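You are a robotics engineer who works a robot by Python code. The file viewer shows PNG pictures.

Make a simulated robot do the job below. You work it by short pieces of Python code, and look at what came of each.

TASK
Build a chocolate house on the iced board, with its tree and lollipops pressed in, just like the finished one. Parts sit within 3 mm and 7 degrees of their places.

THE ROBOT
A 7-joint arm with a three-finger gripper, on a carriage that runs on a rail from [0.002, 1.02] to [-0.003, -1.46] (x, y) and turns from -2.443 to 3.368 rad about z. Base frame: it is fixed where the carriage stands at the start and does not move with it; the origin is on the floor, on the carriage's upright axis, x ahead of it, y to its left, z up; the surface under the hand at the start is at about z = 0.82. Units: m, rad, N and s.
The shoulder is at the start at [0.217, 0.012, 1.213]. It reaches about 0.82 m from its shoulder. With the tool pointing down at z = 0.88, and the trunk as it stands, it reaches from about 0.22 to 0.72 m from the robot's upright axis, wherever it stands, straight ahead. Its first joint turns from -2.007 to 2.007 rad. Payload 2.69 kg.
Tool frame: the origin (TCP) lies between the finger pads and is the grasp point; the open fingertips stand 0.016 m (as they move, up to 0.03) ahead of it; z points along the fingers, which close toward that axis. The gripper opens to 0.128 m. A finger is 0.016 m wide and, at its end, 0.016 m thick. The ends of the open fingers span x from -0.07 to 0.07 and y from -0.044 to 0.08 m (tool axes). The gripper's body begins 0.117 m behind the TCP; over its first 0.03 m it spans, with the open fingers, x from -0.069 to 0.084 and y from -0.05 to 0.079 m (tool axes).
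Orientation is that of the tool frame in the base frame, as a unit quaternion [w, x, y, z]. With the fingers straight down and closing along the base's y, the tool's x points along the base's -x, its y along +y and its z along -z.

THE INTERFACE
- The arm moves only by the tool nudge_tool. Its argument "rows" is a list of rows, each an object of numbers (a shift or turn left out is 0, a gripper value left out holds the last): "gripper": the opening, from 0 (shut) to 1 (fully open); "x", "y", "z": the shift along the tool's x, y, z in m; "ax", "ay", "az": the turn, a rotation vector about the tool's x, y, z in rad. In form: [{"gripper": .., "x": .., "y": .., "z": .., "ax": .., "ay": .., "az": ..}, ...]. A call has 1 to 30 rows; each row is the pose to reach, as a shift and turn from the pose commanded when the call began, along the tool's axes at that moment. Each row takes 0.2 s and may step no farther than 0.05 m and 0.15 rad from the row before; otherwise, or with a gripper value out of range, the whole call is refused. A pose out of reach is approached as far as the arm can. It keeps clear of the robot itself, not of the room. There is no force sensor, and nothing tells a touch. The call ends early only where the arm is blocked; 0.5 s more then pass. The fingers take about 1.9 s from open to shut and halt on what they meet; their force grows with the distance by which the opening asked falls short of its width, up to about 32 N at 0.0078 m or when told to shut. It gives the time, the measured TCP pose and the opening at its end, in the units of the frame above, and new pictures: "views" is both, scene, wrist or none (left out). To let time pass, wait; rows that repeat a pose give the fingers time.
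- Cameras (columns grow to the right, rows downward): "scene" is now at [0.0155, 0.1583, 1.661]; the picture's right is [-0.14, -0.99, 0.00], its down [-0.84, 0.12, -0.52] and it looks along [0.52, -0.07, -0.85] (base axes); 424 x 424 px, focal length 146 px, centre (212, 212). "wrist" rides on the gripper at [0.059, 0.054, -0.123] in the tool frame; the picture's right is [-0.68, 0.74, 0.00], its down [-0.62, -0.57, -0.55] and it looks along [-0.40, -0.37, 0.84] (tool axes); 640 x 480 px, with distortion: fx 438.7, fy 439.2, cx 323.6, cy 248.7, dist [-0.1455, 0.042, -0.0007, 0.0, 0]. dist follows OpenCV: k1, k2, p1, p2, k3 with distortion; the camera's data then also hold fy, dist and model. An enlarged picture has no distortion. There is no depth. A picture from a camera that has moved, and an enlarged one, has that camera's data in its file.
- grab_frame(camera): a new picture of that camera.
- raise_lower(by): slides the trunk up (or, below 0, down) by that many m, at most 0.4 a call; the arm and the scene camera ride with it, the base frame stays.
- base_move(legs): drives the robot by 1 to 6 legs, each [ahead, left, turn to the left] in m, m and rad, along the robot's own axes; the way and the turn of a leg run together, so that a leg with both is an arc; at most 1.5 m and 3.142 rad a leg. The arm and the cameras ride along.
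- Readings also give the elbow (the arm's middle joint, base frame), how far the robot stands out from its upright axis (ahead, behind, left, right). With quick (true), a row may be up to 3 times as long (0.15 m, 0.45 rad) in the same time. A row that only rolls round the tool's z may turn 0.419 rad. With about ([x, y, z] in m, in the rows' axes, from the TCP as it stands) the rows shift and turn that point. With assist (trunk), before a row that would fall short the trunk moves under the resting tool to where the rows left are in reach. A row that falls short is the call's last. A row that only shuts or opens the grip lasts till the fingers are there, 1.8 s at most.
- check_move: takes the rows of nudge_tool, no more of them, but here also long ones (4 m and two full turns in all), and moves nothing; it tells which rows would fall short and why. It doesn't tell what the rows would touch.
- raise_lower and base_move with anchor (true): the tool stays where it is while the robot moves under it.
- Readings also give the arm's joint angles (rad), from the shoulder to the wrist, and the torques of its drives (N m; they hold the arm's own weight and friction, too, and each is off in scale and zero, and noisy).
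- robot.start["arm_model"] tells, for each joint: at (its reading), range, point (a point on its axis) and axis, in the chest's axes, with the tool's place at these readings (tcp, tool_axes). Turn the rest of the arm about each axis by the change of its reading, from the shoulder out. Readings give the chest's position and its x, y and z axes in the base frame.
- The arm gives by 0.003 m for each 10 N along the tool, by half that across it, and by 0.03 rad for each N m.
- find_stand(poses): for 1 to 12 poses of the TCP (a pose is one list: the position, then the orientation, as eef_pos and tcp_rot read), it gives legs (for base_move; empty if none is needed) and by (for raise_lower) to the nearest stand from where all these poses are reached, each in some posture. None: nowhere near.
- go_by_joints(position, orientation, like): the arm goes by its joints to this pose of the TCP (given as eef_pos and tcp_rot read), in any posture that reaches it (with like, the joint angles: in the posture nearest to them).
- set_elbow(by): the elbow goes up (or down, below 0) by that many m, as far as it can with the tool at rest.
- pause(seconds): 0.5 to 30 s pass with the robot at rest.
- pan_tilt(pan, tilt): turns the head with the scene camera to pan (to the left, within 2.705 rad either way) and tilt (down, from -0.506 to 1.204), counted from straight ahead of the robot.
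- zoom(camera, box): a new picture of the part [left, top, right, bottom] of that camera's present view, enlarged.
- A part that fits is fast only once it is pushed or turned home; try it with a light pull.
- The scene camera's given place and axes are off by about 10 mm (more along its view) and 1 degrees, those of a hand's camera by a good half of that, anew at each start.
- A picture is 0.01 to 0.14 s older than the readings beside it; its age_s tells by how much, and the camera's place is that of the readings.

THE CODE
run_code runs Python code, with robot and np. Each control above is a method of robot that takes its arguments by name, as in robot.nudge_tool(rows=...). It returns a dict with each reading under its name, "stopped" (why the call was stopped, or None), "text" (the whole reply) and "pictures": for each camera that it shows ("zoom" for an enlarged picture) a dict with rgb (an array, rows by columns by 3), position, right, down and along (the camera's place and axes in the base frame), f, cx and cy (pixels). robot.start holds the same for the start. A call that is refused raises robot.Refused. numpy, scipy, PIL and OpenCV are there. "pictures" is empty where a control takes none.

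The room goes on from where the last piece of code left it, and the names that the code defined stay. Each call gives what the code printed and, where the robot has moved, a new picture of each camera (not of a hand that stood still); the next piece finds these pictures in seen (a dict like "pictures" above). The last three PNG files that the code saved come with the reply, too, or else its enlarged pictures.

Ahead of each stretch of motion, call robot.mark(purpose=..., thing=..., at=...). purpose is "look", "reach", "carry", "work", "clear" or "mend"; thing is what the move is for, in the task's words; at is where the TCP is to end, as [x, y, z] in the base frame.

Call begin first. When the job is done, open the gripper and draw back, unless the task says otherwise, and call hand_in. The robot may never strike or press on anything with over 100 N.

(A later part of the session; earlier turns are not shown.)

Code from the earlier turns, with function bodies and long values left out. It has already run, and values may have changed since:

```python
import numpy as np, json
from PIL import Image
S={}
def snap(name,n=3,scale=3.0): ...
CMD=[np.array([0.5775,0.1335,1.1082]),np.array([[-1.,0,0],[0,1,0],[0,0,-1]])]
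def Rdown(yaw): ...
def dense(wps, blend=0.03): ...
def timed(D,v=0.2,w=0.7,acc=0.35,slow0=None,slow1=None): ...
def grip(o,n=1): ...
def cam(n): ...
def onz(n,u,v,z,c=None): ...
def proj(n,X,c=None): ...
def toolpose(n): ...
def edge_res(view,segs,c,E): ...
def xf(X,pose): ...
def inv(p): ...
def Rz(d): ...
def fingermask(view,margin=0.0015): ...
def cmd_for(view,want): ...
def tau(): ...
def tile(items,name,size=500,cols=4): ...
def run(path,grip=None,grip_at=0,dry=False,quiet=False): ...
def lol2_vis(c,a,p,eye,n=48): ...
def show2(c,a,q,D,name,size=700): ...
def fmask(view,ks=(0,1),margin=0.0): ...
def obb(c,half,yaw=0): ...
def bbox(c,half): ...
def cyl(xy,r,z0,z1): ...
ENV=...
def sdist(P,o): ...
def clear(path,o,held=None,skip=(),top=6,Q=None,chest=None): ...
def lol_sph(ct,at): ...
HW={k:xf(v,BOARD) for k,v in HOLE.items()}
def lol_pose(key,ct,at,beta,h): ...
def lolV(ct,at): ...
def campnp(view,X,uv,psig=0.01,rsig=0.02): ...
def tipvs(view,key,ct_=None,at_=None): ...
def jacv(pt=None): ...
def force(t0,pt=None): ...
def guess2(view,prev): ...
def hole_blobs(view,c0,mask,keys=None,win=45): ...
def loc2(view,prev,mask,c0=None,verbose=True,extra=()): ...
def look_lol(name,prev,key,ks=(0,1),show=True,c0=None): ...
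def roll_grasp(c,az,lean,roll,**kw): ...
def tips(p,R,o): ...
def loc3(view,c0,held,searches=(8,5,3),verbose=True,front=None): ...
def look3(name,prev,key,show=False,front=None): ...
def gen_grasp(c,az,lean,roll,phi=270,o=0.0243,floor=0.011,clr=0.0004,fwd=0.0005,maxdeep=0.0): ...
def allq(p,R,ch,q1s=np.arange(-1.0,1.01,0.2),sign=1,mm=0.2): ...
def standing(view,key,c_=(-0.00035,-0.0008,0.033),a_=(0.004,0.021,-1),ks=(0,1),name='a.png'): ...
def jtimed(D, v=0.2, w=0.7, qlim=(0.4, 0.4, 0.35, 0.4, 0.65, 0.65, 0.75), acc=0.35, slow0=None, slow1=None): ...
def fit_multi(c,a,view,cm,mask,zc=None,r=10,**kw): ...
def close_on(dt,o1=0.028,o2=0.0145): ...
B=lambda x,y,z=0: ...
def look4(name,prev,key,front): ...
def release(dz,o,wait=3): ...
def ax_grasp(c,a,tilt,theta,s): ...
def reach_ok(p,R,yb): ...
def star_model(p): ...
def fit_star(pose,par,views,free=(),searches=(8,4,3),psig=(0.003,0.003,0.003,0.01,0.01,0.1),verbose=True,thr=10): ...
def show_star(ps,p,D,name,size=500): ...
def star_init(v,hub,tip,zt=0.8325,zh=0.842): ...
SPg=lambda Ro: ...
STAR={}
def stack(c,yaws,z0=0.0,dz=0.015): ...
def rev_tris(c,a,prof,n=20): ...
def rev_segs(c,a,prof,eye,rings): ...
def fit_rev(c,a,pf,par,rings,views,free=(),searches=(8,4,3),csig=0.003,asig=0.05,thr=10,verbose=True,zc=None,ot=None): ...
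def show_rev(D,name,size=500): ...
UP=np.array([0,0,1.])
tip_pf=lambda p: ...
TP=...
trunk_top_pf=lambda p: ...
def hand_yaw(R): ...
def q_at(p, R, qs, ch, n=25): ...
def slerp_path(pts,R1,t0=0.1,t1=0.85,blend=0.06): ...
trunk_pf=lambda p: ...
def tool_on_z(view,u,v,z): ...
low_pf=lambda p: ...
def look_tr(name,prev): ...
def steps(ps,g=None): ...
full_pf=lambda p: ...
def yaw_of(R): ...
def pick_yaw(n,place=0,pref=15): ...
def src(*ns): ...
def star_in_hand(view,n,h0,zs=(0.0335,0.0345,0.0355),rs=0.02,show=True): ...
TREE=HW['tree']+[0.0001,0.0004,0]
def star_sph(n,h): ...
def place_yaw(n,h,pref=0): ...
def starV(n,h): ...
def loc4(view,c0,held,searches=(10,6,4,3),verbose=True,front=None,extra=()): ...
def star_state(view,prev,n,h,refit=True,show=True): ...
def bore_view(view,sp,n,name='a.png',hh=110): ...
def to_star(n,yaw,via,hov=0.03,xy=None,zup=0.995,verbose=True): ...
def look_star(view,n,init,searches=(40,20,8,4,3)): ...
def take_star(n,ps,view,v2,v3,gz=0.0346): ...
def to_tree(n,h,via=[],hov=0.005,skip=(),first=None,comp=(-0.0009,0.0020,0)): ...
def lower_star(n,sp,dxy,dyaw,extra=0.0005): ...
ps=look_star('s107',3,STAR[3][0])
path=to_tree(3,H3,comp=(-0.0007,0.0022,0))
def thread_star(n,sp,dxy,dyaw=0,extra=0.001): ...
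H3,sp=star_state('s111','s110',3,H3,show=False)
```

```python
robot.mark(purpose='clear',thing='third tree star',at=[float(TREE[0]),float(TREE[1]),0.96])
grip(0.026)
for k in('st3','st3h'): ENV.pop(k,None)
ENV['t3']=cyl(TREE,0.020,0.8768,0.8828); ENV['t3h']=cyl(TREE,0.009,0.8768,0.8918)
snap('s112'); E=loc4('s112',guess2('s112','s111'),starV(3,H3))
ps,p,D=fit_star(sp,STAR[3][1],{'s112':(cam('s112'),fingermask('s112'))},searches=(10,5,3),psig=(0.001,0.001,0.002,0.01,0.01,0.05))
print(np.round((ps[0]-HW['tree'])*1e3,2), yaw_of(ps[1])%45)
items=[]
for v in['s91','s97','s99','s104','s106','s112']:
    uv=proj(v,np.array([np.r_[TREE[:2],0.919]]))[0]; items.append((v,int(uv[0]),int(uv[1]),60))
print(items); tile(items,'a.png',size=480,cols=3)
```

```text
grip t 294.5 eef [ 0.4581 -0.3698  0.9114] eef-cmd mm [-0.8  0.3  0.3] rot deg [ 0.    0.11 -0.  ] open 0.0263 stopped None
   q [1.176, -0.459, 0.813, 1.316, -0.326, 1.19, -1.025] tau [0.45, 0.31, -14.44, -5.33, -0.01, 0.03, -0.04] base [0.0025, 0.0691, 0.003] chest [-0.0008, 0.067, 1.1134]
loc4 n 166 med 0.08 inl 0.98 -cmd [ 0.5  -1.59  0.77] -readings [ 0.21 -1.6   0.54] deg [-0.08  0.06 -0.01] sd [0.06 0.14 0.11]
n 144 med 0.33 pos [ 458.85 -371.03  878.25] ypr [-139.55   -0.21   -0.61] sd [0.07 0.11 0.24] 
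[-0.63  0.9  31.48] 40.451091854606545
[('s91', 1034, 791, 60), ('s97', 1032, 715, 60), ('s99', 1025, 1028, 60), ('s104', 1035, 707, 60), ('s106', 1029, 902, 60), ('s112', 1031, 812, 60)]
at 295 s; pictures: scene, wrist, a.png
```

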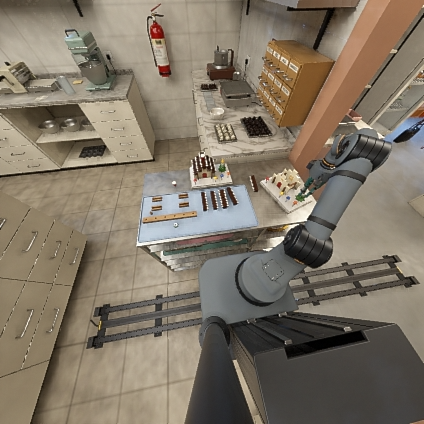

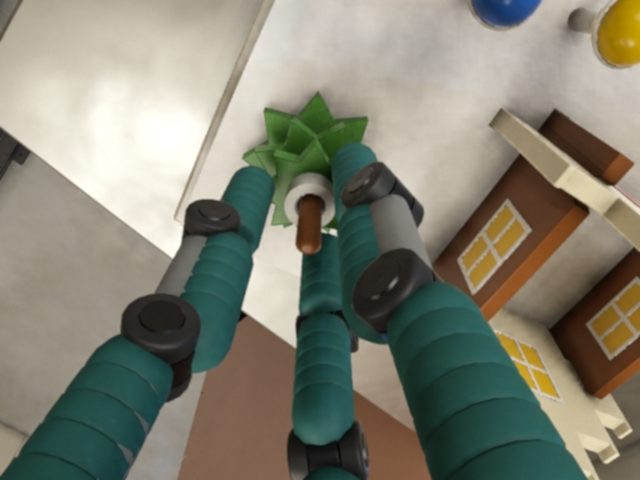

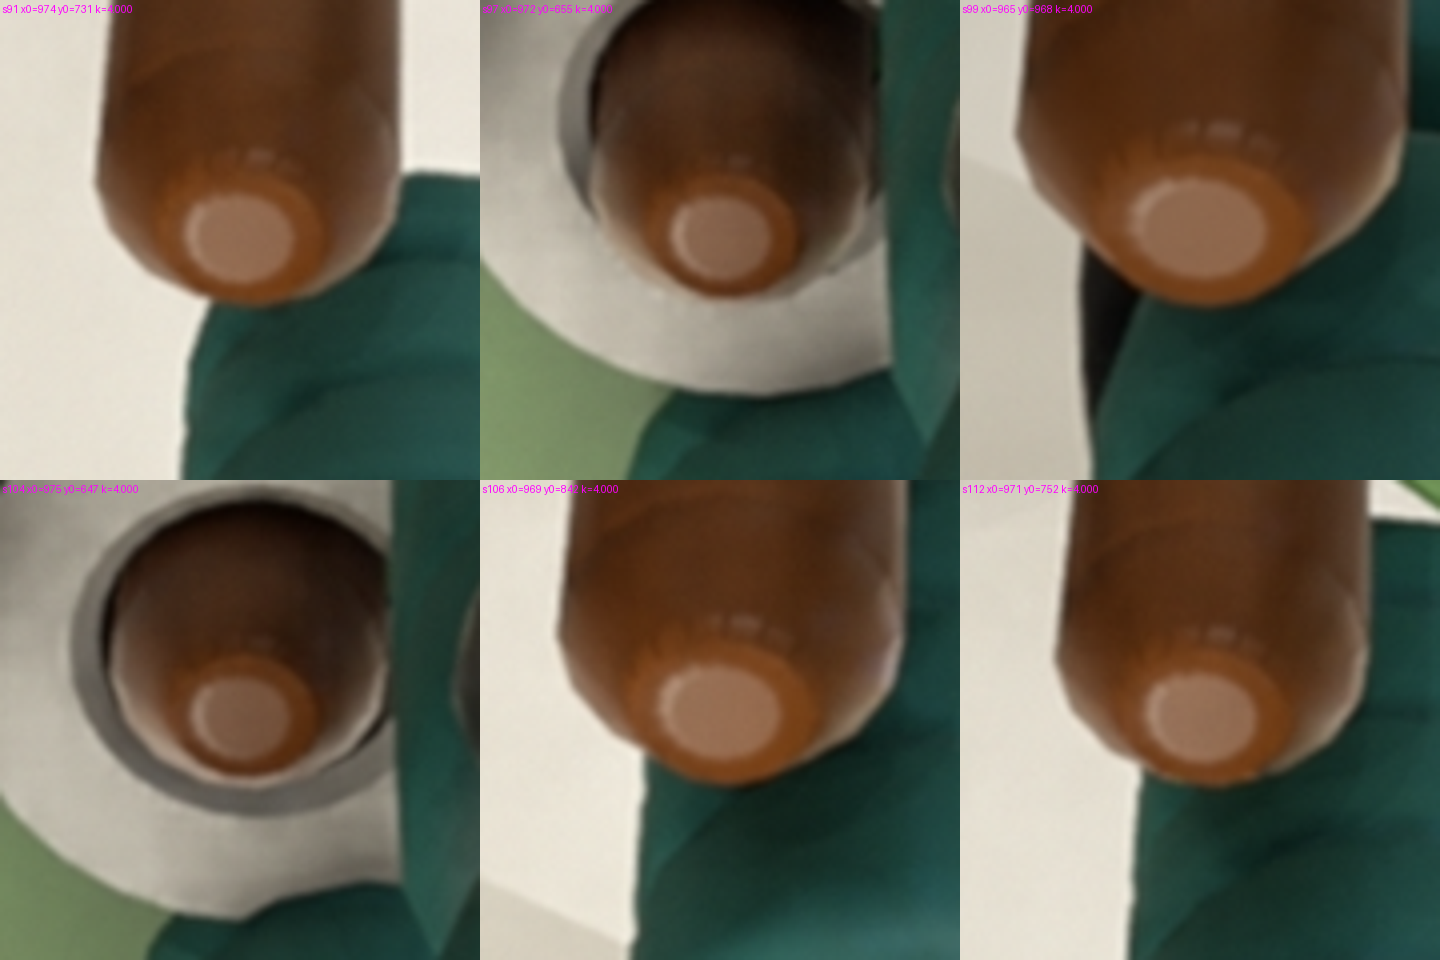

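```python
TOPZ=0.9192
path=to_star(4,pick_yaw(4),[])
robot.mark(purpose='reach',thing='smallest tree star',at=[0.4043,0.3713,0.862])
run(path)
ps=look_star('s113',4,STAR[4][0],searches=(25,14,8,4,3))
```

```text
26 rows; every row is in reach | my ik err 0.0 end q [ 0.14 -1.18  0.63  1.79 -0.22  0.84  0.82] min|q6| 0.84 margin 0.37 max step [0.09 0.07 0.07 0.09 0.04 0.13 0.15]
  clear: hand-t3h 4 (row 0, z22), hand-t3 7 (row 0, z22), hand-trunk 8 (row 0, z22), hand-t2h 16 (row 0, z22), hand-t2 22 (row 0, z22), hand-st4h 23 (row 25, z22)
run t 300.0 eef [0.4048 0.3714 0.8933] eef-cmd mm [0.6 0.  0.9] rot deg [ 0.23  0.11 -0.29] open 0.0263 stopped None
   q [0.173, -1.213, 0.641, 1.775, -0.215, 0.845, 0.819] tau [0.75, -0.12, -12.56, -4.11, 0.07, -0.01, -0.02] base [0.0025, 0.0691, 0.003] chest [-0.0011, 0.0668, 1.1152]
n 161 med 0.21 pos [403.02 370.19 827.54] ypr [153.28  -0.28  -0.06] sd [0.07 0.09 0.27] 
star in tool [ 1.53 -0.91 66.17] tool [0.4048 0.3709 0.8937]
at 300 s; pictures: scene, wrist, a.png
```

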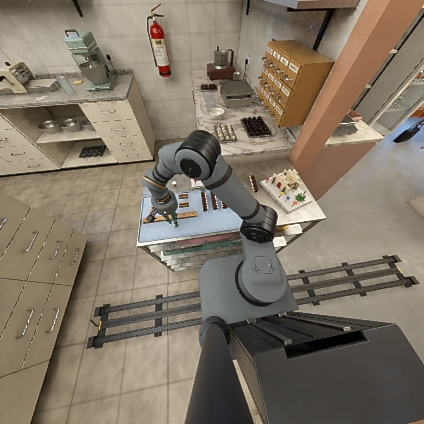

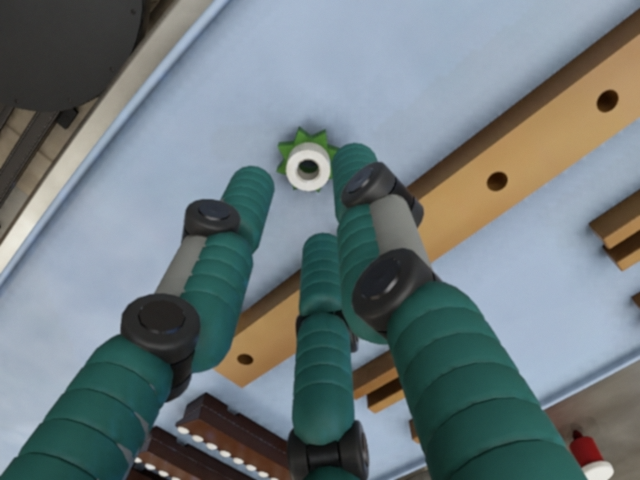

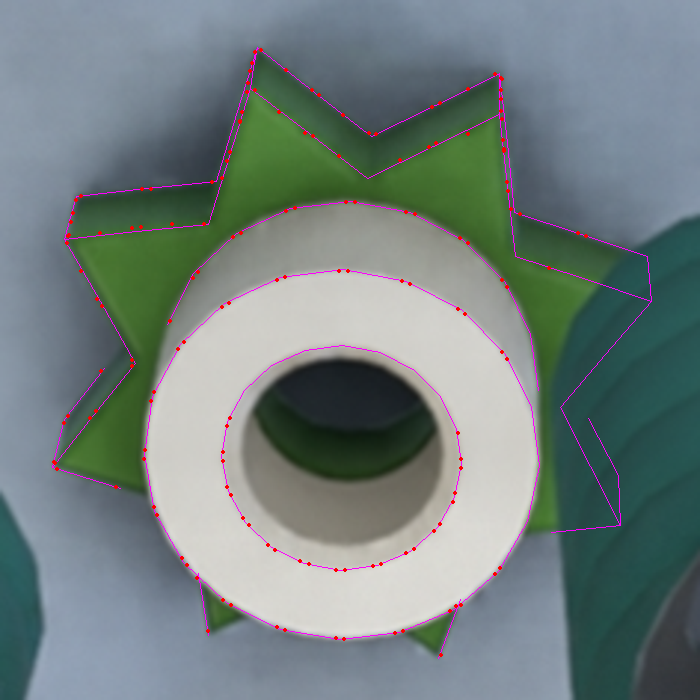

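```python
H4=take_star(4,ps,'s113','s114','s115',gz=0.0346)
```

```text
run t 301.4 eef [0.4036 0.3698 0.8614] eef-cmd mm [ 1.2 -0.9  0.6] rot deg [ 0.34  0.12 -0.29] open 0.0263 stopped None
   q [0.19, -1.236, 0.714, 1.796, -0.18, 0.733, 0.852] tau [0.0, 0.52, -12.62, -4.4, 0.06, -0.12, -0.02] base [0.0025, 0.0691, 0.003] chest [-0.0012, 0.0671, 1.1152]
[-0.9 -0.3  0.3]
n 121 med 0.22 pos [403.84 370.03 826.43] ypr [153.47  -0.26  -0.08] sd [0.08 0.11 0.25] 
star in tool [-0.7   0.6  34.77] tool [0.4033 0.3693 0.8612]
grip t 302.7 eef [0.4036 0.3699 0.8614] eef-cmd mm [ 1.2 -0.8  0.6] rot deg [ 0.34  0.12 -0.29] open 0.0172 stopped None
   q [0.19, -1.234, 0.714, 1.796, -0.18, 0.731, 0.852] tau [0.53, 0.22, -12.61, -4.14, 0.03, -0.03, -0.06] base [0.0025, 0.0691, 0.003] chest [-0.0012, 0.0671, 1.1152]
[ 0.5  0.4 -0.3]
inl 55 of 64 med 0.24 in tool [-0.29 -0.41 34.17] axis tilt deg [0.15 0.27] world [403.39 369.13 827.03] yaw 153.8
at 303 s; pictures: scene, wrist, a.png
```

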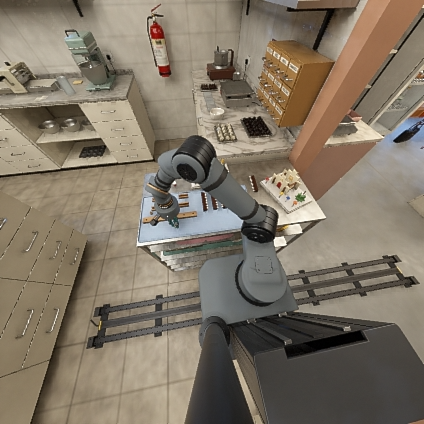

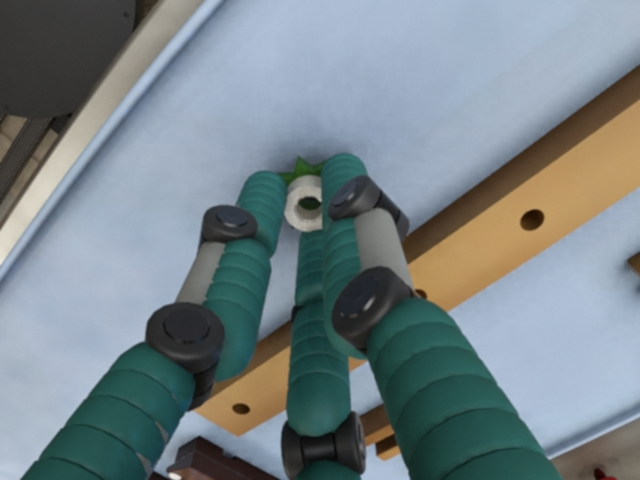

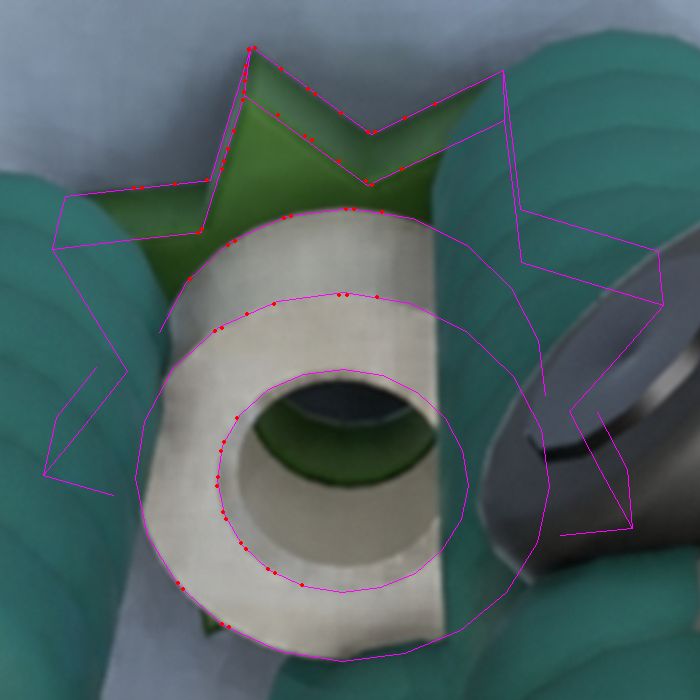

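```python
path=to_tree(4,H4,comp=(-0.0009,0.0020,0),hov=0.006)
robot.mark(purpose='carry',thing='smallest tree star',at=[float(TREE[0]),float(TREE[1]),0.926])
run(path)
H4,sp=star_state('s116','s110',4,H4); print(toolpose('s116')[0]-np.r_[TREE[:2],TOPZ])
```

```text
hand yaw -0.91
27 rows; every row is in reach | my ik err 0.0 end q [ 1.16 -0.44  0.74  1.26 -0.38  1.35 -1.08] min|q6| 0.76 margin 0.38 max step [0.09 0.07 0.08 0.09 0.03 0.1  0.15]
  clear: held-tray 6 (row 0, z31), held-trunk 7 (row 25, z31), held-table 11 (row 0, z31), hand-tray 12 (row 0, z21), hand-trunk 13 (row 25, z21), hand-table 16 (row 0, z21), hand-rack 18 (row 0, z21), held-rack 26 (row 0, z31)
run t 308.3 eef [ 0.4598 -0.3713  0.9603] eef-cmd mm [ 1.1 -1.8  0.9] rot deg [-0.12 -0.11  0.11] open 0.0172 stopped None
   q [1.131, -0.4, 0.733, 1.265, -0.38, 1.347, -1.093] tau [0.8, 0.2, -14.12, -5.64, 0.12, 0.08, -0.09] base [0.0025, 0.0691, 0.003] chest [-0.0002, 0.0689, 1.1142]
inl 50 of 74 med 0.42 in tool [-0.27  0.19 33.6 ] axis tilt deg [ 0.7  -1.59] world [ 459.72 -371.27  926.14] yaw 154.74
loc4 n 187 med 0.07 inl 0.98 -cmd [ 0.93 -2.2   0.69] -readings [ 0.24 -0.34  0.32] deg [-0.2  -0.1   0.08] sd [0.09 0.27 0.09]
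star - tree xy [ 0.37 -0.14] above icing 79.66 vs top 7.26 yaw err 1.77 axis [-0.82 -1.38]
[ 0.     -0.0002  0.0409]
at 308 s; pictures: scene, wrist, a.png
```

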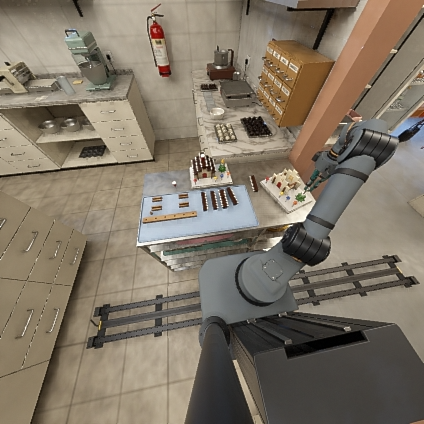

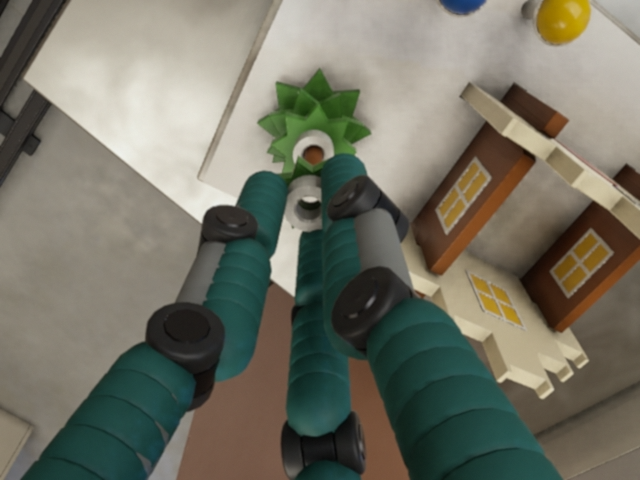

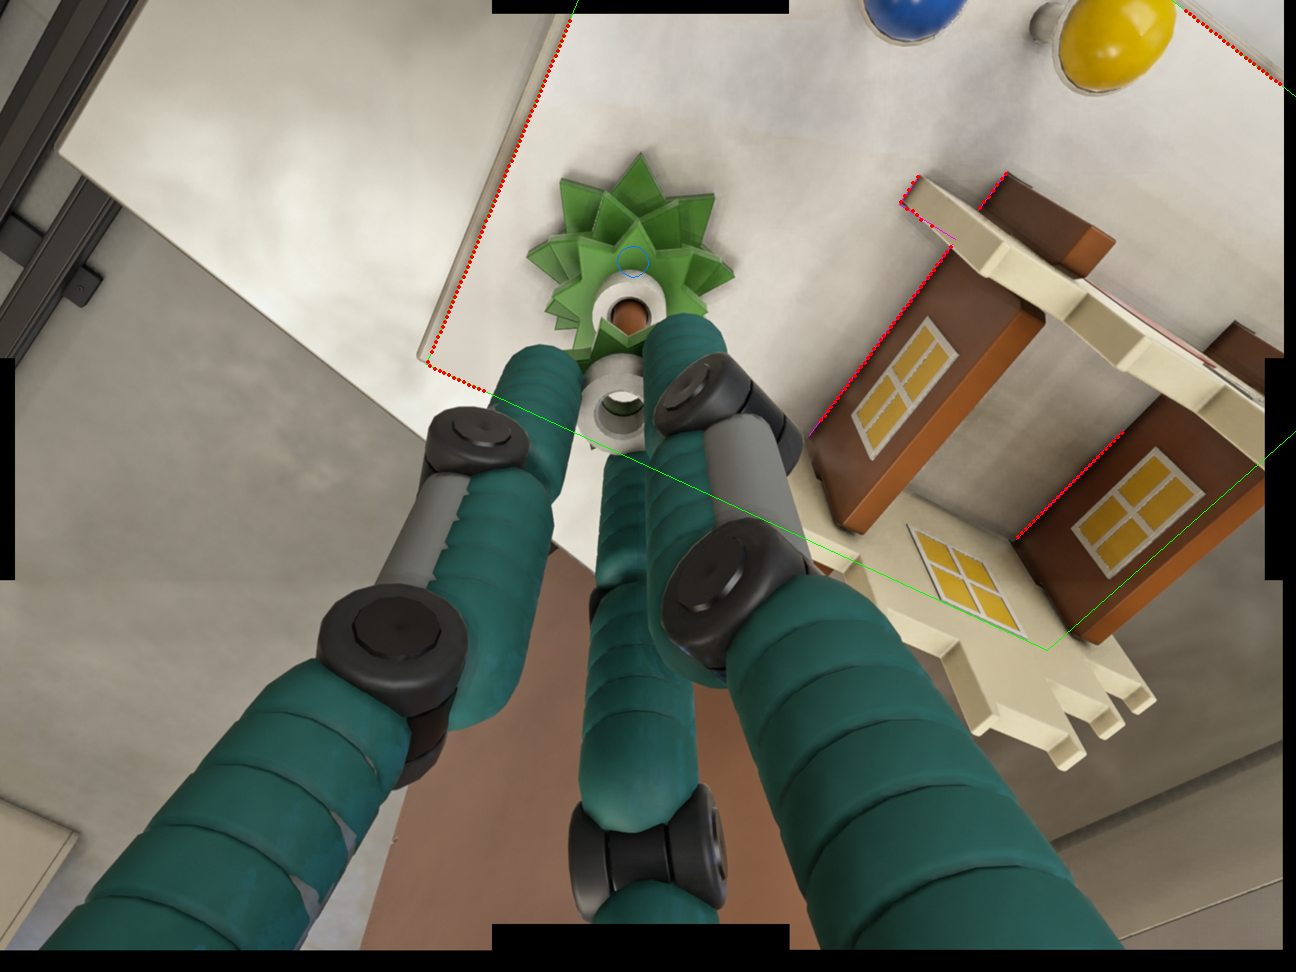

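```python
thread_star(4,sp,(0.0003,-0.0005),-0.8,0.0009)
H4,sp=star_state('s117','s116',4,H4,show=False); bore_view('s117',sp,4,hh=300); print(toolpose('s117')[0]-HW['tree'])
```

```text
run t 310.1 eef [ 0.4588 -0.3708  0.9264] eef-cmd mm [-0.2 -0.8  0.8] rot deg [-0.   -0.   -0.12] open 0.0169 stopped None
   q [1.14, -0.41, 0.782, 1.314, -0.339, 1.229, -1.033] tau [1.01, -0.26, -13.5, -4.76, 0.07, -0.14, 0.01] base [0.0025, 0.0691, 0.003] chest [-0.0005, 0.0692, 1.1142]
[-0.1 -0.2  1.9]
inl 52 of 68 med 0.36 in tool [-0.29 -0.21 33.88] axis tilt deg [ 0.51 -0.4 ] world [ 459.73 -370.83  892.95] yaw 153.03
loc4 n 171 med 0.09 inl 0.99 -cmd [ 0.14 -1.65  1.43] -readings [-0.34 -1.07  0.22] deg [-0.11  0.02 -0.11] sd [0.07 0.18 0.1 ]
star - tree xy [-0.19 -0.44] above icing 46.37 vs top -26.03 yaw err 0.08 axis [-0.5  -0.27]
[-0.0004  0.0002  0.0803]
at 310 s; pictures: scene, wrist, a.png
```

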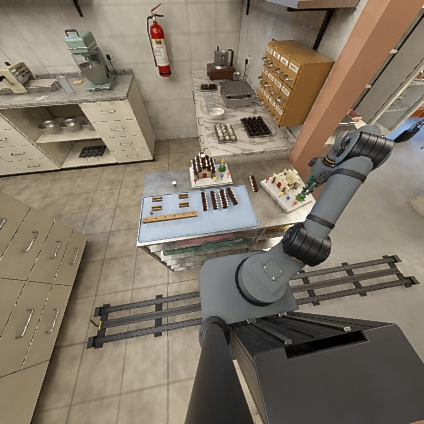

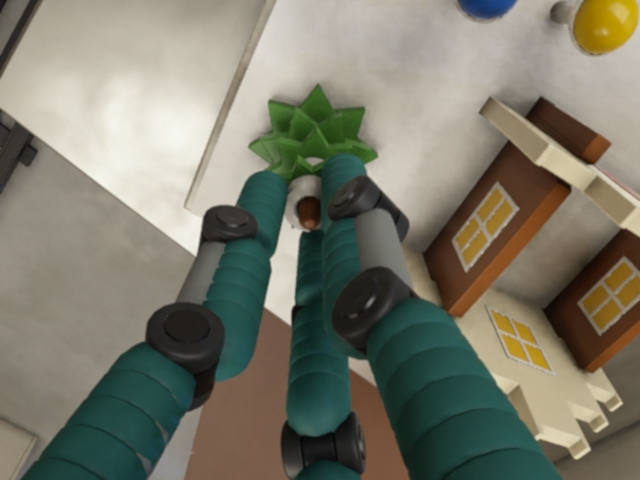

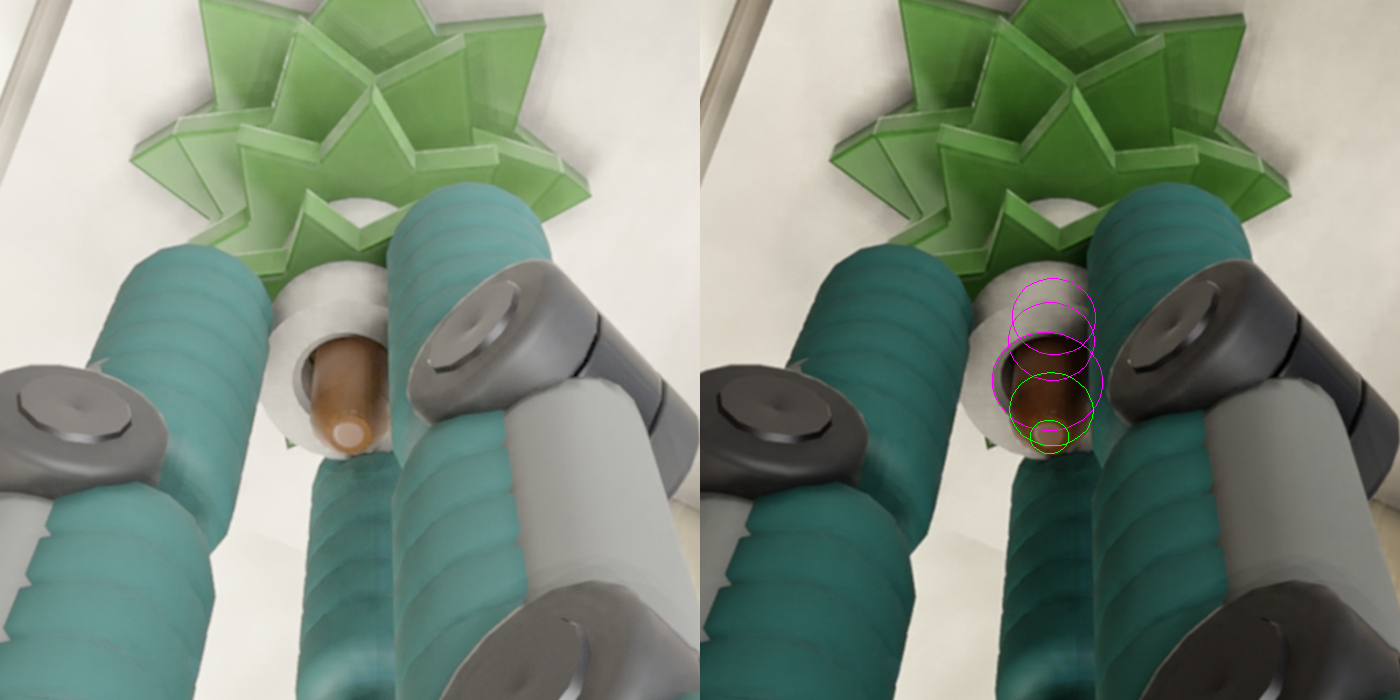

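```python
robot.mark(purpose='clear',thing='smallest tree star',at=[float(TREE[0]),float(TREE[1]),0.96])
grip(0.0245)
for k in('st4','st4h'): ENV.pop(k,None)
ENV['t4']=cyl(TREE,0.015,0.8918,0.8978); ENV['t4h']=cyl(TREE,0.009,0.8918,0.9068)
snap('s118'); E=loc4('s118',guess2('s118','s117'),starV(4,H4))
ps,p,D=fit_star(sp,STAR[4][1],{'s118':(cam('s118'),fingermask('s118'))},searches=(10,5,3),psig=(0.001,0.001,0.002,0.01,0.01,0.05)); show_star(ps,p,D,'a.png',600)
print(np.round((ps[0]-HW['tree'])*1e3,2), yaw_of(ps[1])%45)
for k in ENV:
    if k.startswith('cleat') or k in('tip','rack'): print(k,ENV[k][:3])
TIP=np.array([0.5067,0.5103,0.8275])
for yw in range(50,95,5):
    print(yw,end=''); clear([(TIP+[0,0,0.0298],Rdown(yw))],0.0235,skip=('tray','table'),top=4)
items=[]
for v in['s100','s101','s102']:
    uv=proj(v,np.array([TIP+[0,0,0.012]]))[0]; items.append((v,int(uv[0]),int(uv[1]),200))
tile(items,'b.png',size=480,cols=3)
```

```text
grip t 310.7 eef [ 0.4596 -0.3709  0.9246] eef-cmd mm [ 0.6 -0.9 -1. ] rot deg [-0.   -0.   -0.12] open 0.0243 stopped None
   q [1.141, -0.412, 0.782, 1.318, -0.337, 1.223, -1.031] tau [0.3, 0.18, -14.26, -5.3, 0.02, 0.01, -0.04] base [0.0025, 0.0691, 0.003] chest [-0.0003, 0.069, 1.1141]
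loc4 n 161 med 0.09 inl 0.99 -cmd [ 0.2  -1.73  0.19] -readings [ 0.03 -0.48  0.28] deg [-0.12 -0.01 -0.1 ] sd [0.08 0.19 0.12]
n 114 med 0.33 pos [ 459.62 -372.21  892.49] ypr [153.44   0.1   -0.64] sd [0.11 0.18 0.4 ] 
[ 0.14 -0.28 45.72] 18.442220237634245
rack ('b', array([0.4587, 0.401 , 0.8366]), array([0.0155, 0.15  , 0.009 ]))
tip ('c', array([0.506 , 0.511 , 0.8417]), array([0.011 , 0.0142]))
cleat0 ('b', array([0.536 , 0.319 , 0.8325]), array([0.015, 0.031, 0.005]))
cleat1 ('b', array([0.601 , 0.319 , 0.8325]), array([0.015, 0.031, 0.005]))
cleat2 ('b', array([0.537 , 0.48  , 0.8325]), array([0.015, 0.031, 0.005]))
cleat3 ('b', array([0.602 , 0.48  , 0.8325]), array([0.015, 0.031, 0.005]))
50  clear: hand-cleat2 -2 (row 0, z21), hand-tip -0 (row 0, z21), hand-rack 9 (row 0, z21), hand-rimy 36 (row 0, z21)
55  clear: hand-cleat2 -0 (row 0, z21), hand-tip -0 (row 0, z21), hand-rack 8 (row 0, z21), hand-rimy 37 (row 0, z21)
60  clear: hand-tip -0 (row 0, z21), hand-cleat2 1 (row 0, z21), hand-rack 7 (row 0, z21), hand-rimy 39 (row 0, z21)
65  clear: hand-tip -0 (row 0, z21), hand-cleat2 3 (row 0, z21), hand-rack 7 (row 0, z21), hand-rimy 37 (row 0, z21)
70  clear: hand-tip -0 (row 0, z21), hand-cleat2 4 (row 0, z21), hand-rack 6 (row 0, z21), hand-rimy 36 (row 0, z21)
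75  clear: hand-tip -0 (row 0, z21), hand-cleat2 2 (row 0, z21), hand-rack 5 (row 0, z21), hand-rimy 35 (row 0, z21)
80  clear: hand-tip -0 (row 0, z21), hand-cleat2 1 (row 0, z21), hand-rack 5 (row 0, z21), hand-rimy 34 (row 0, z21)
85  clear: hand-cleat2 -1 (row 0, z21), hand-tip 0 (row 0, z21), hand-rack 5 (row 0, z16), hand-rimy 33 (row 0, z21)
90  clear: hand-cleat2 -3 (row 0, z21), hand-tip 0 (row 0, z21), hand-rack 5 (row 0, z21), hand-rimy 32 (row 0, z21)
at 311 s; pictures: scene, wrist, a.png, b.png
```

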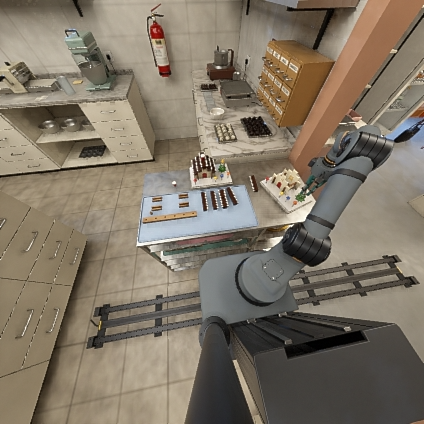

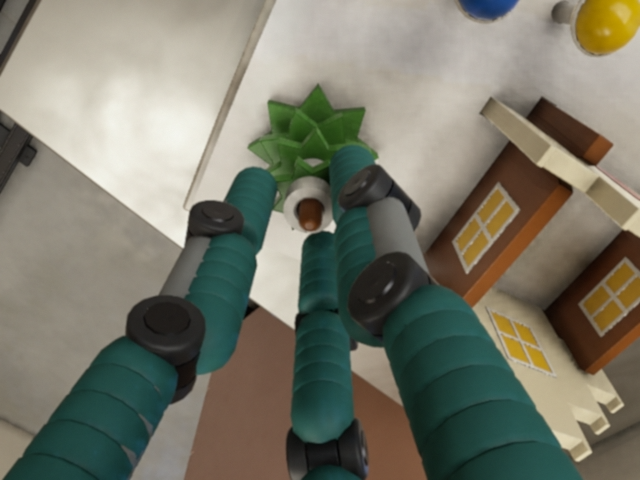

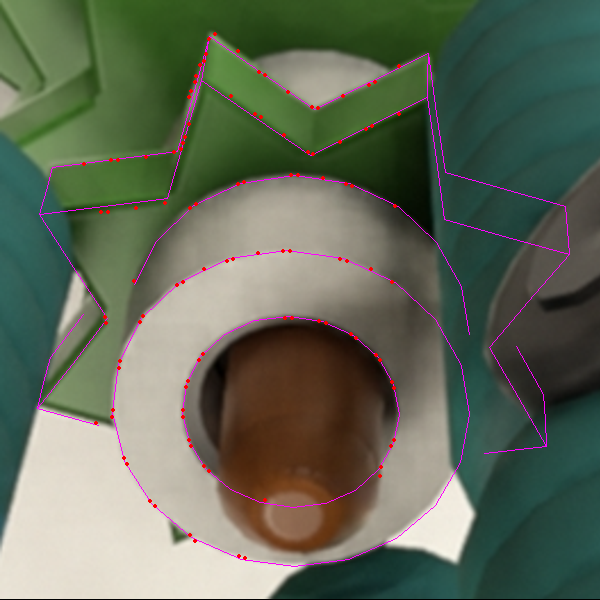

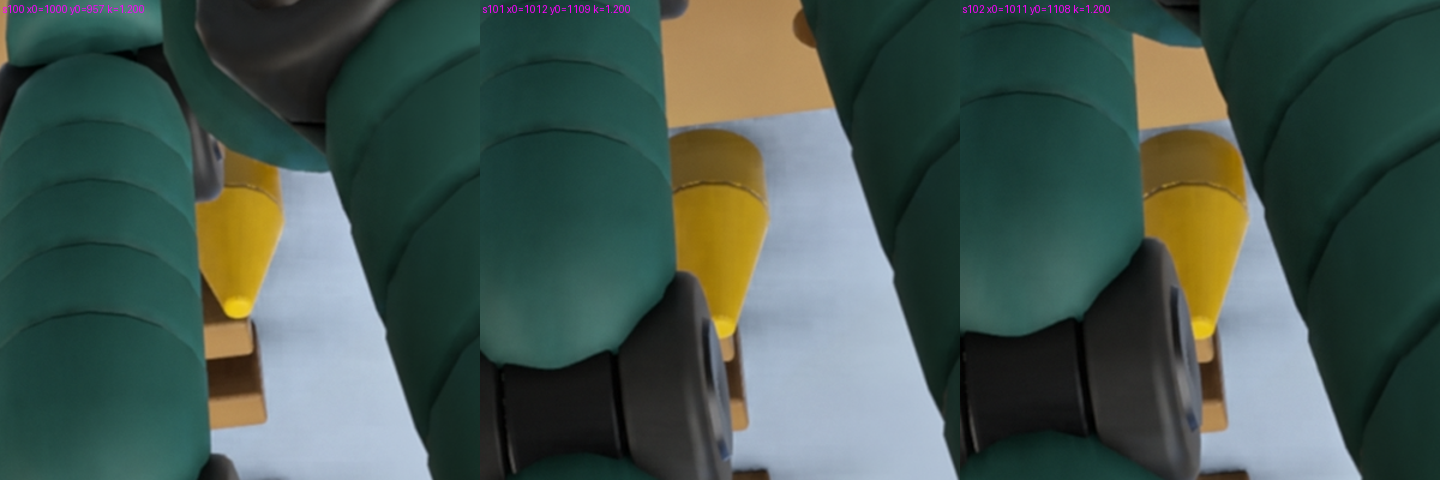

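```python
path=to_star(4,68,[],xy=TIP[:2],hov=0.030,zup=0.99)
robot.mark(purpose='reach',thing='yellow tree tip',at=[0.5067,0.5103,0.857])
run(path)
snap('s119'); m=fingermask('s119')
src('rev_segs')
c,a,p,D=fit_rev(TIP,UP,tip_pf,TP,(0,1,2),{'s119':(cam('s119'),m)},searches=(30,15,8,4,3),csig=0.004,asig=0.003); show_rev(D,'a.png',700)
print(np.round(xf(c,inv(toolpose('s119')))*1e3,2))
Image.fromarray(S['s119']['rgb']).resize((1440,1080)).save('b.png')
```

```text
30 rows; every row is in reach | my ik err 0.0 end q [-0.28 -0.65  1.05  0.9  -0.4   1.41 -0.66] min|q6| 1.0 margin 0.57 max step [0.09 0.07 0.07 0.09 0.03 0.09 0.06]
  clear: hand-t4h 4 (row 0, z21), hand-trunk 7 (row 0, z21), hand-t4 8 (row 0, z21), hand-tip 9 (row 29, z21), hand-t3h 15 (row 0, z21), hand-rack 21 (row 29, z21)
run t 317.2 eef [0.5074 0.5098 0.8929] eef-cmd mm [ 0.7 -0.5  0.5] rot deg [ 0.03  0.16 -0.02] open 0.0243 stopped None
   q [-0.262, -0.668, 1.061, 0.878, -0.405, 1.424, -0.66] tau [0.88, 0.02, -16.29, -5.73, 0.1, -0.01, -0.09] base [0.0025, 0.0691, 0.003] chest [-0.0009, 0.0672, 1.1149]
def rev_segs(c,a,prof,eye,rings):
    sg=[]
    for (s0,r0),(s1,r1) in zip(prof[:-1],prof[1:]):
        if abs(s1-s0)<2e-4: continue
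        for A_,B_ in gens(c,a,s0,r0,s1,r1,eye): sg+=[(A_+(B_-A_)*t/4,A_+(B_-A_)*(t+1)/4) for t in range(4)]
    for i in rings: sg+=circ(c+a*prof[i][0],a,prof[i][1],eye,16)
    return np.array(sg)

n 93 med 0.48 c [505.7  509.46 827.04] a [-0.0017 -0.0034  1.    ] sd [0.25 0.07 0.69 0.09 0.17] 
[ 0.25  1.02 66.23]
at 317 s; pictures: scene, wrist, a.png, b.png
```

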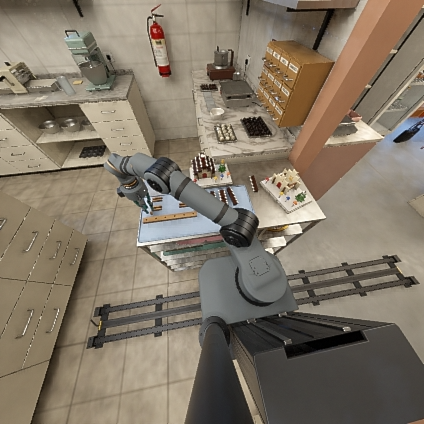

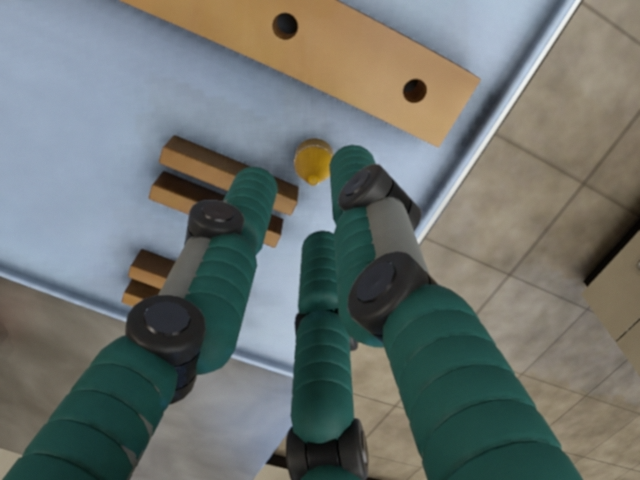

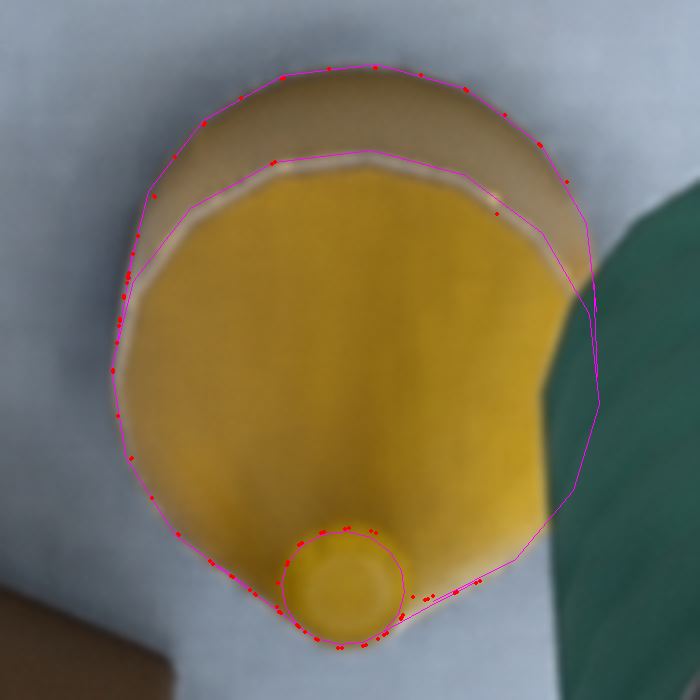

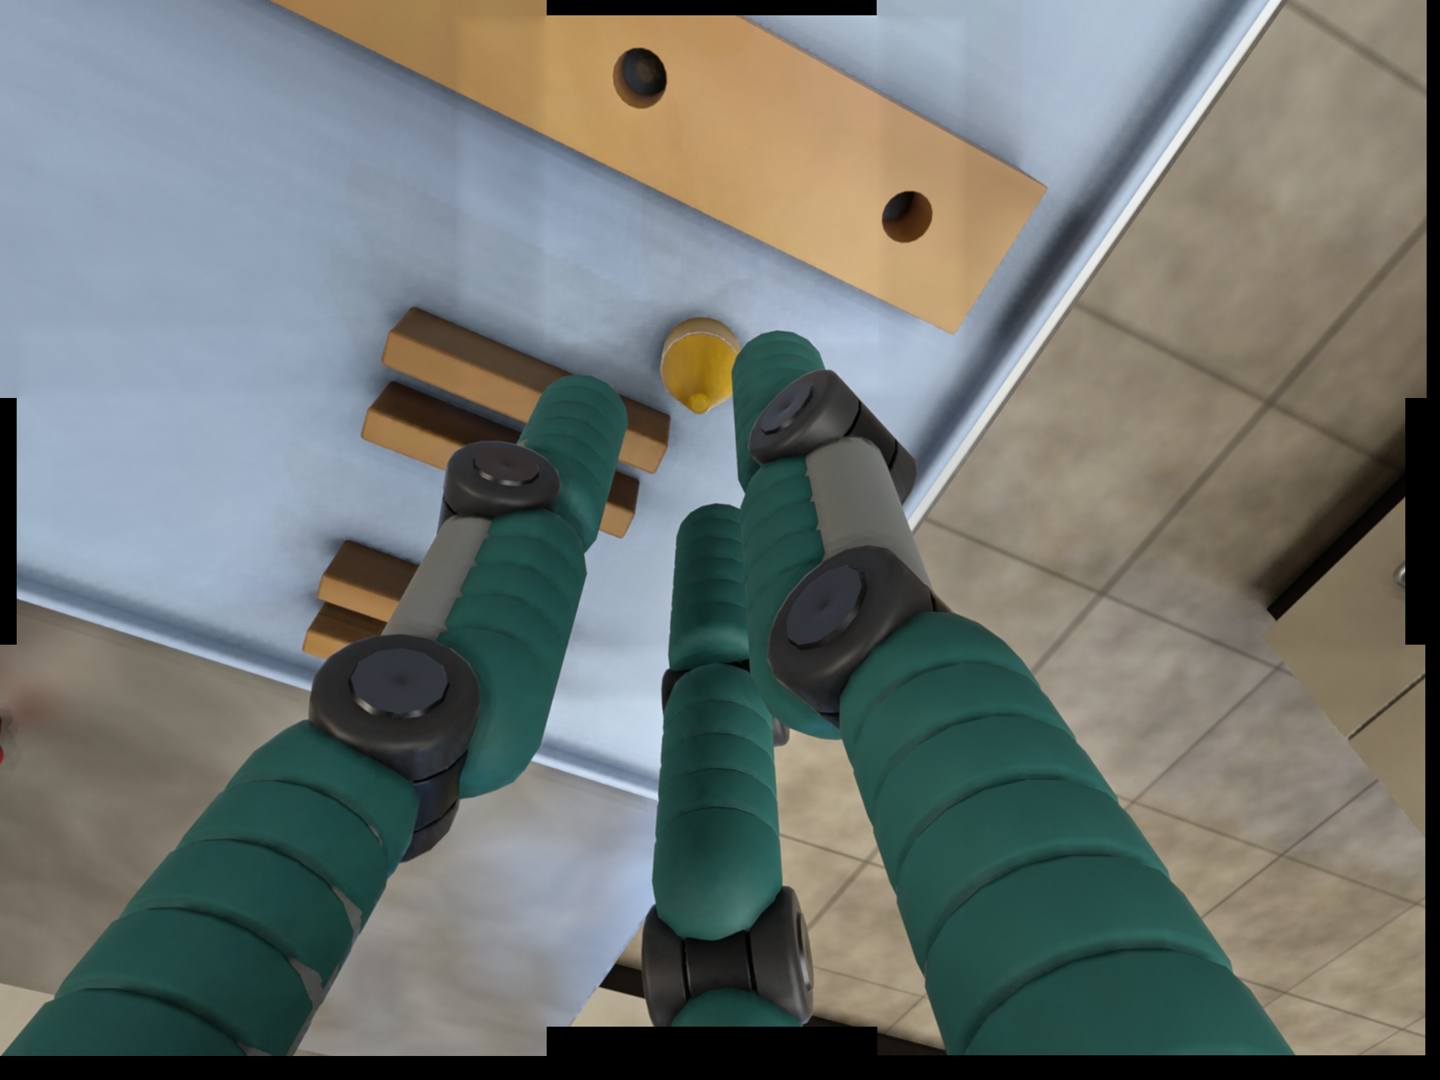

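```python
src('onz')
for (u,v,z) in [(670,417,0.8272),(413,307,0.8272),(668,444,0.8372),(655,472,0.8372)]:
    print(np.round(onz('s119',u*1.5,v*1.5,z)*1e3,1))
TC_=c.copy(); TC_[2]=0.8272
print(np.round(tips(TC_+[0,0,0.0288],Rdown(68),0.0243)*1e3,1))
```

```text
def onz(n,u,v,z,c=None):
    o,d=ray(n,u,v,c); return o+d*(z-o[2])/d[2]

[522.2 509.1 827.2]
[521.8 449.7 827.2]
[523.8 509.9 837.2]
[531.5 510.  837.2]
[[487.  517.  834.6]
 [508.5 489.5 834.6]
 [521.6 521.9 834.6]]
at 317 s; pictures: none, as the robot has not moved
```

```python
c,a,p,D=fit_rev(c,UP,tip_pf,TP,(0,1,2),{'s119':(cam('s119'),m)},searches=(4,3),csig=0.004,asig=0.001,zc=0.8273)
want=(c+[0,0,0.0290],toolpose('s119')[1]); cc=cmd_for('s119',want); t0=tau()
path=timed(dense([(CMD[0],CMD[1]),((CMD[0]*[0.3,0.3,0.6]+cc[0]*[0.7,0.7,0.4]),CMD[1]),(cc[0],CMD[1])],0.01),v=0.06,slow1=(0.006,0.015)); path+=[path[-1]]
run(path); print(force(t0))
snap('s120'); m=fingermask('s120')
c,a,p,D=fit_rev(c,UP,tip_pf,TP,(0,1,2),{'s120':(cam('s120'),m)},searches=(15,8,4,3),csig=0.002,asig=0.002); show_rev(D,'a.png',700)
print(np.round(xf(c,inv(toolpose('s120')))*1e3,2),toolpose('s120')[0])
```

```text
n 120 med 0.25 c [505.59 509.42 827.27] a [-0.0002 -0.0003  1.    ] sd [0.08 0.04 0.17 0.04 0.05] 
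run t 318.6 eef [0.5056 0.5094 0.856 ] eef-cmd mm [ 0.3 -1.1  0.6] rot deg [ 0.06  0.32 -0.02] open 0.0243 stopped None
   q [-0.236, -0.703, 1.127, 0.895, -0.367, 1.319, -0.614] tau [0.7, 0.31, -16.42, -5.55, 0.04, -0.07, 0.02] base [0.0025, 0.0691, 0.003] chest [-0.001, 0.0673, 1.1149]
[-0.2  0.3 -0.2]
n 75 med 0.51 c [506.35 509.77 827.41] a [0.     0.0004 1.    ] sd [0.25 0.07 0.5  0.07 0.08] 
[-0.36 -0.55 28.97] [0.5058 0.5096 0.8564]
at 319 s; pictures: scene, wrist, a.png
```

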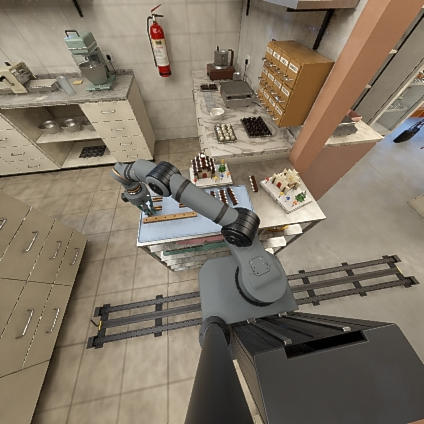

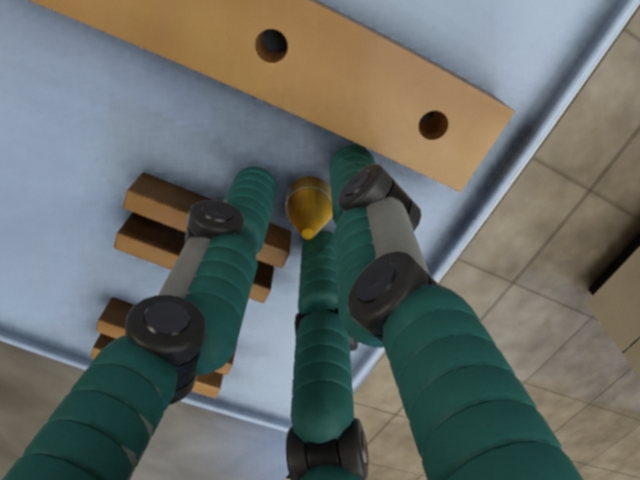

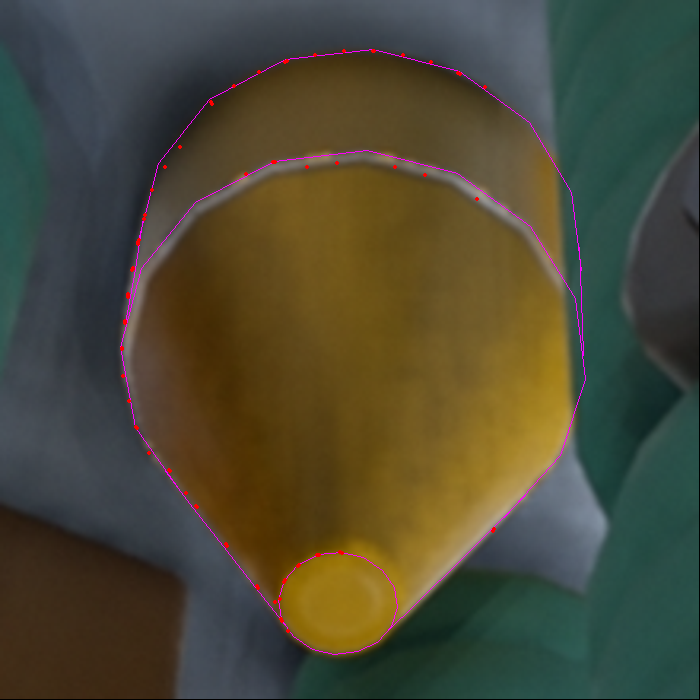

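```python
t0=tau(); grip(0.008); print(force(t0))
snap('s121')
def tip_in_hand(view,z0=0.029,a0=(0,0,-1),show=True,asig=0.03):
    m=fingermask(view,0.001); t=toolpose(view); best=None
    for dx,dy in [(0,0),(0.0007,0),(-0.0007,0),(0,0.0007),(0,-0.0007)]:
        c,a,p,D=fit_rev(xf([dx,dy,z0],t),t[1]@np.array(a0,float),tip_pf,TP,(0,1,2),{view:(cam(view),m)},searches=(10,5,3),csig=0.001,asig=asig,verbose=False)
        v,cm,sg,E=D[0]; r=edge_res(v,sg,cm,E); sc=(np.abs(r)<0.8).sum()
        if best is None or sc>best[0]: best=(sc,c,a,D,len(r))
    sc,c,a,D,nn=best; ct=xf(c,inv(t)); at=t[1].T@a
    print('inl',sc,'of',nn,'tip bottom in tool',np.round(ct*1e3,2),'axis deg',np.degrees(at[:2]).round(2),'world',np.round(c*1e3,2))
    if show: show_rev(D,'a.png',700)
    return ct,at
ct,at=tip_in_hand('s121')
```

```text
grip t 319.4 eef [0.5057 0.5095 0.856 ] eef-cmd mm [ 0.4 -1.   0.6] rot deg [ 0.06  0.32 -0.02] open 0.0164 stopped None
   q [-0.236, -0.703, 1.127, 0.895, -0.367, 1.319, -0.614] tau [0.16, 0.32, -16.16, -5.48, 0.03, 0.03, -0.07] base [0.0025, 0.0691, 0.003] chest [-0.0009, 0.0673, 1.1149]
[0.2 0.  0.4]
inl 25 of 33 tip bottom in tool [ 0.51 -0.12 28.61] axis deg [-3.32  0.07] world [505.78 509.2  827.77]
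at 319 s; pictures: scene, wrist, a.png
```

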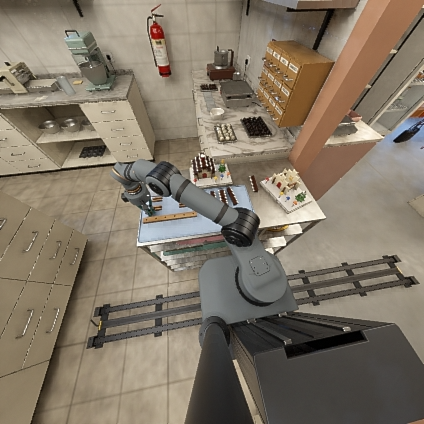

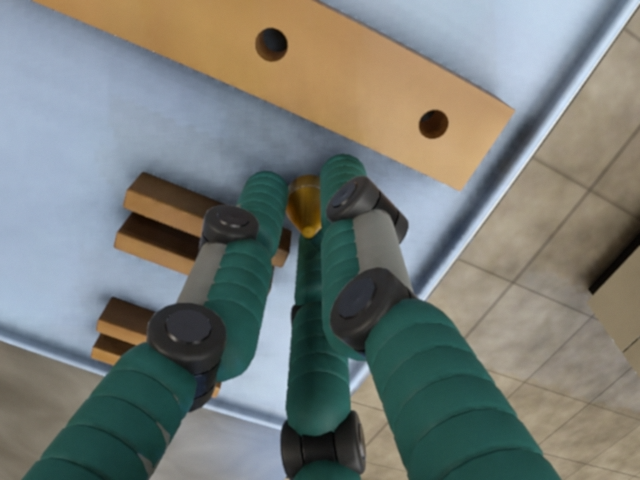

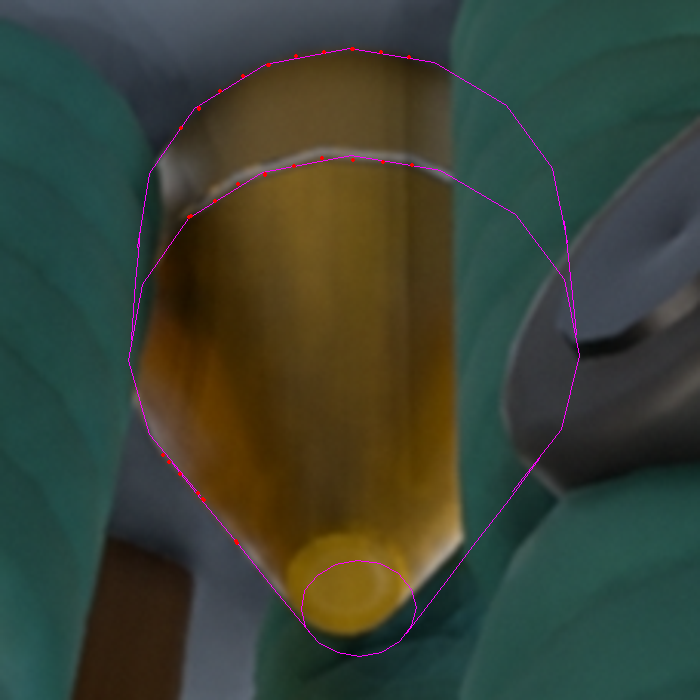

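```python
def tip_in_hand(view,z0=0.029,a0=(0,0,-1),show=True,asig=0.03):
    m=fmask(view,(0,1),0.0006); t=toolpose(view); best=None
    for dx,dy in [(0,0),(0.0007,0),(-0.0007,0),(0,0.0007),(0,-0.0007)]:
        c,a,p,D=fit_rev(xf([dx,dy,z0],t),t[1]@np.array(a0,float),tip_pf,TP,(0,1,2),{view:(cam(view),m)},searches=(10,5,3),csig=0.001,asig=asig,verbose=False)
        v,cm,sg,E=D[0]; r=edge_res(v,sg,cm,E); sc=(np.abs(r)<0.8).sum()
        if best is None or sc>best[0]: best=(sc,c,a,D,len(r))
    sc,c,a,D,nn=best; ct=xf(c,inv(t)); at=t[1].T@a
    print('inl',sc,'of',nn,'tip bottom in tool',np.round(ct*1e3,2),'axis deg',np.degrees(at[:2]).round(2),'world',np.round(c*1e3,2))
    if show: show_rev(D,'a.png',700)
    return ct,at
ct,at=tip_in_hand('s121')
```

```text
inl 42 of 65 tip bottom in tool [ 0.37 -0.13 28.39] axis deg [-0.56  1.04] world [505.84 509.32 828.  ]
at 319 s; pictures: a.png
```

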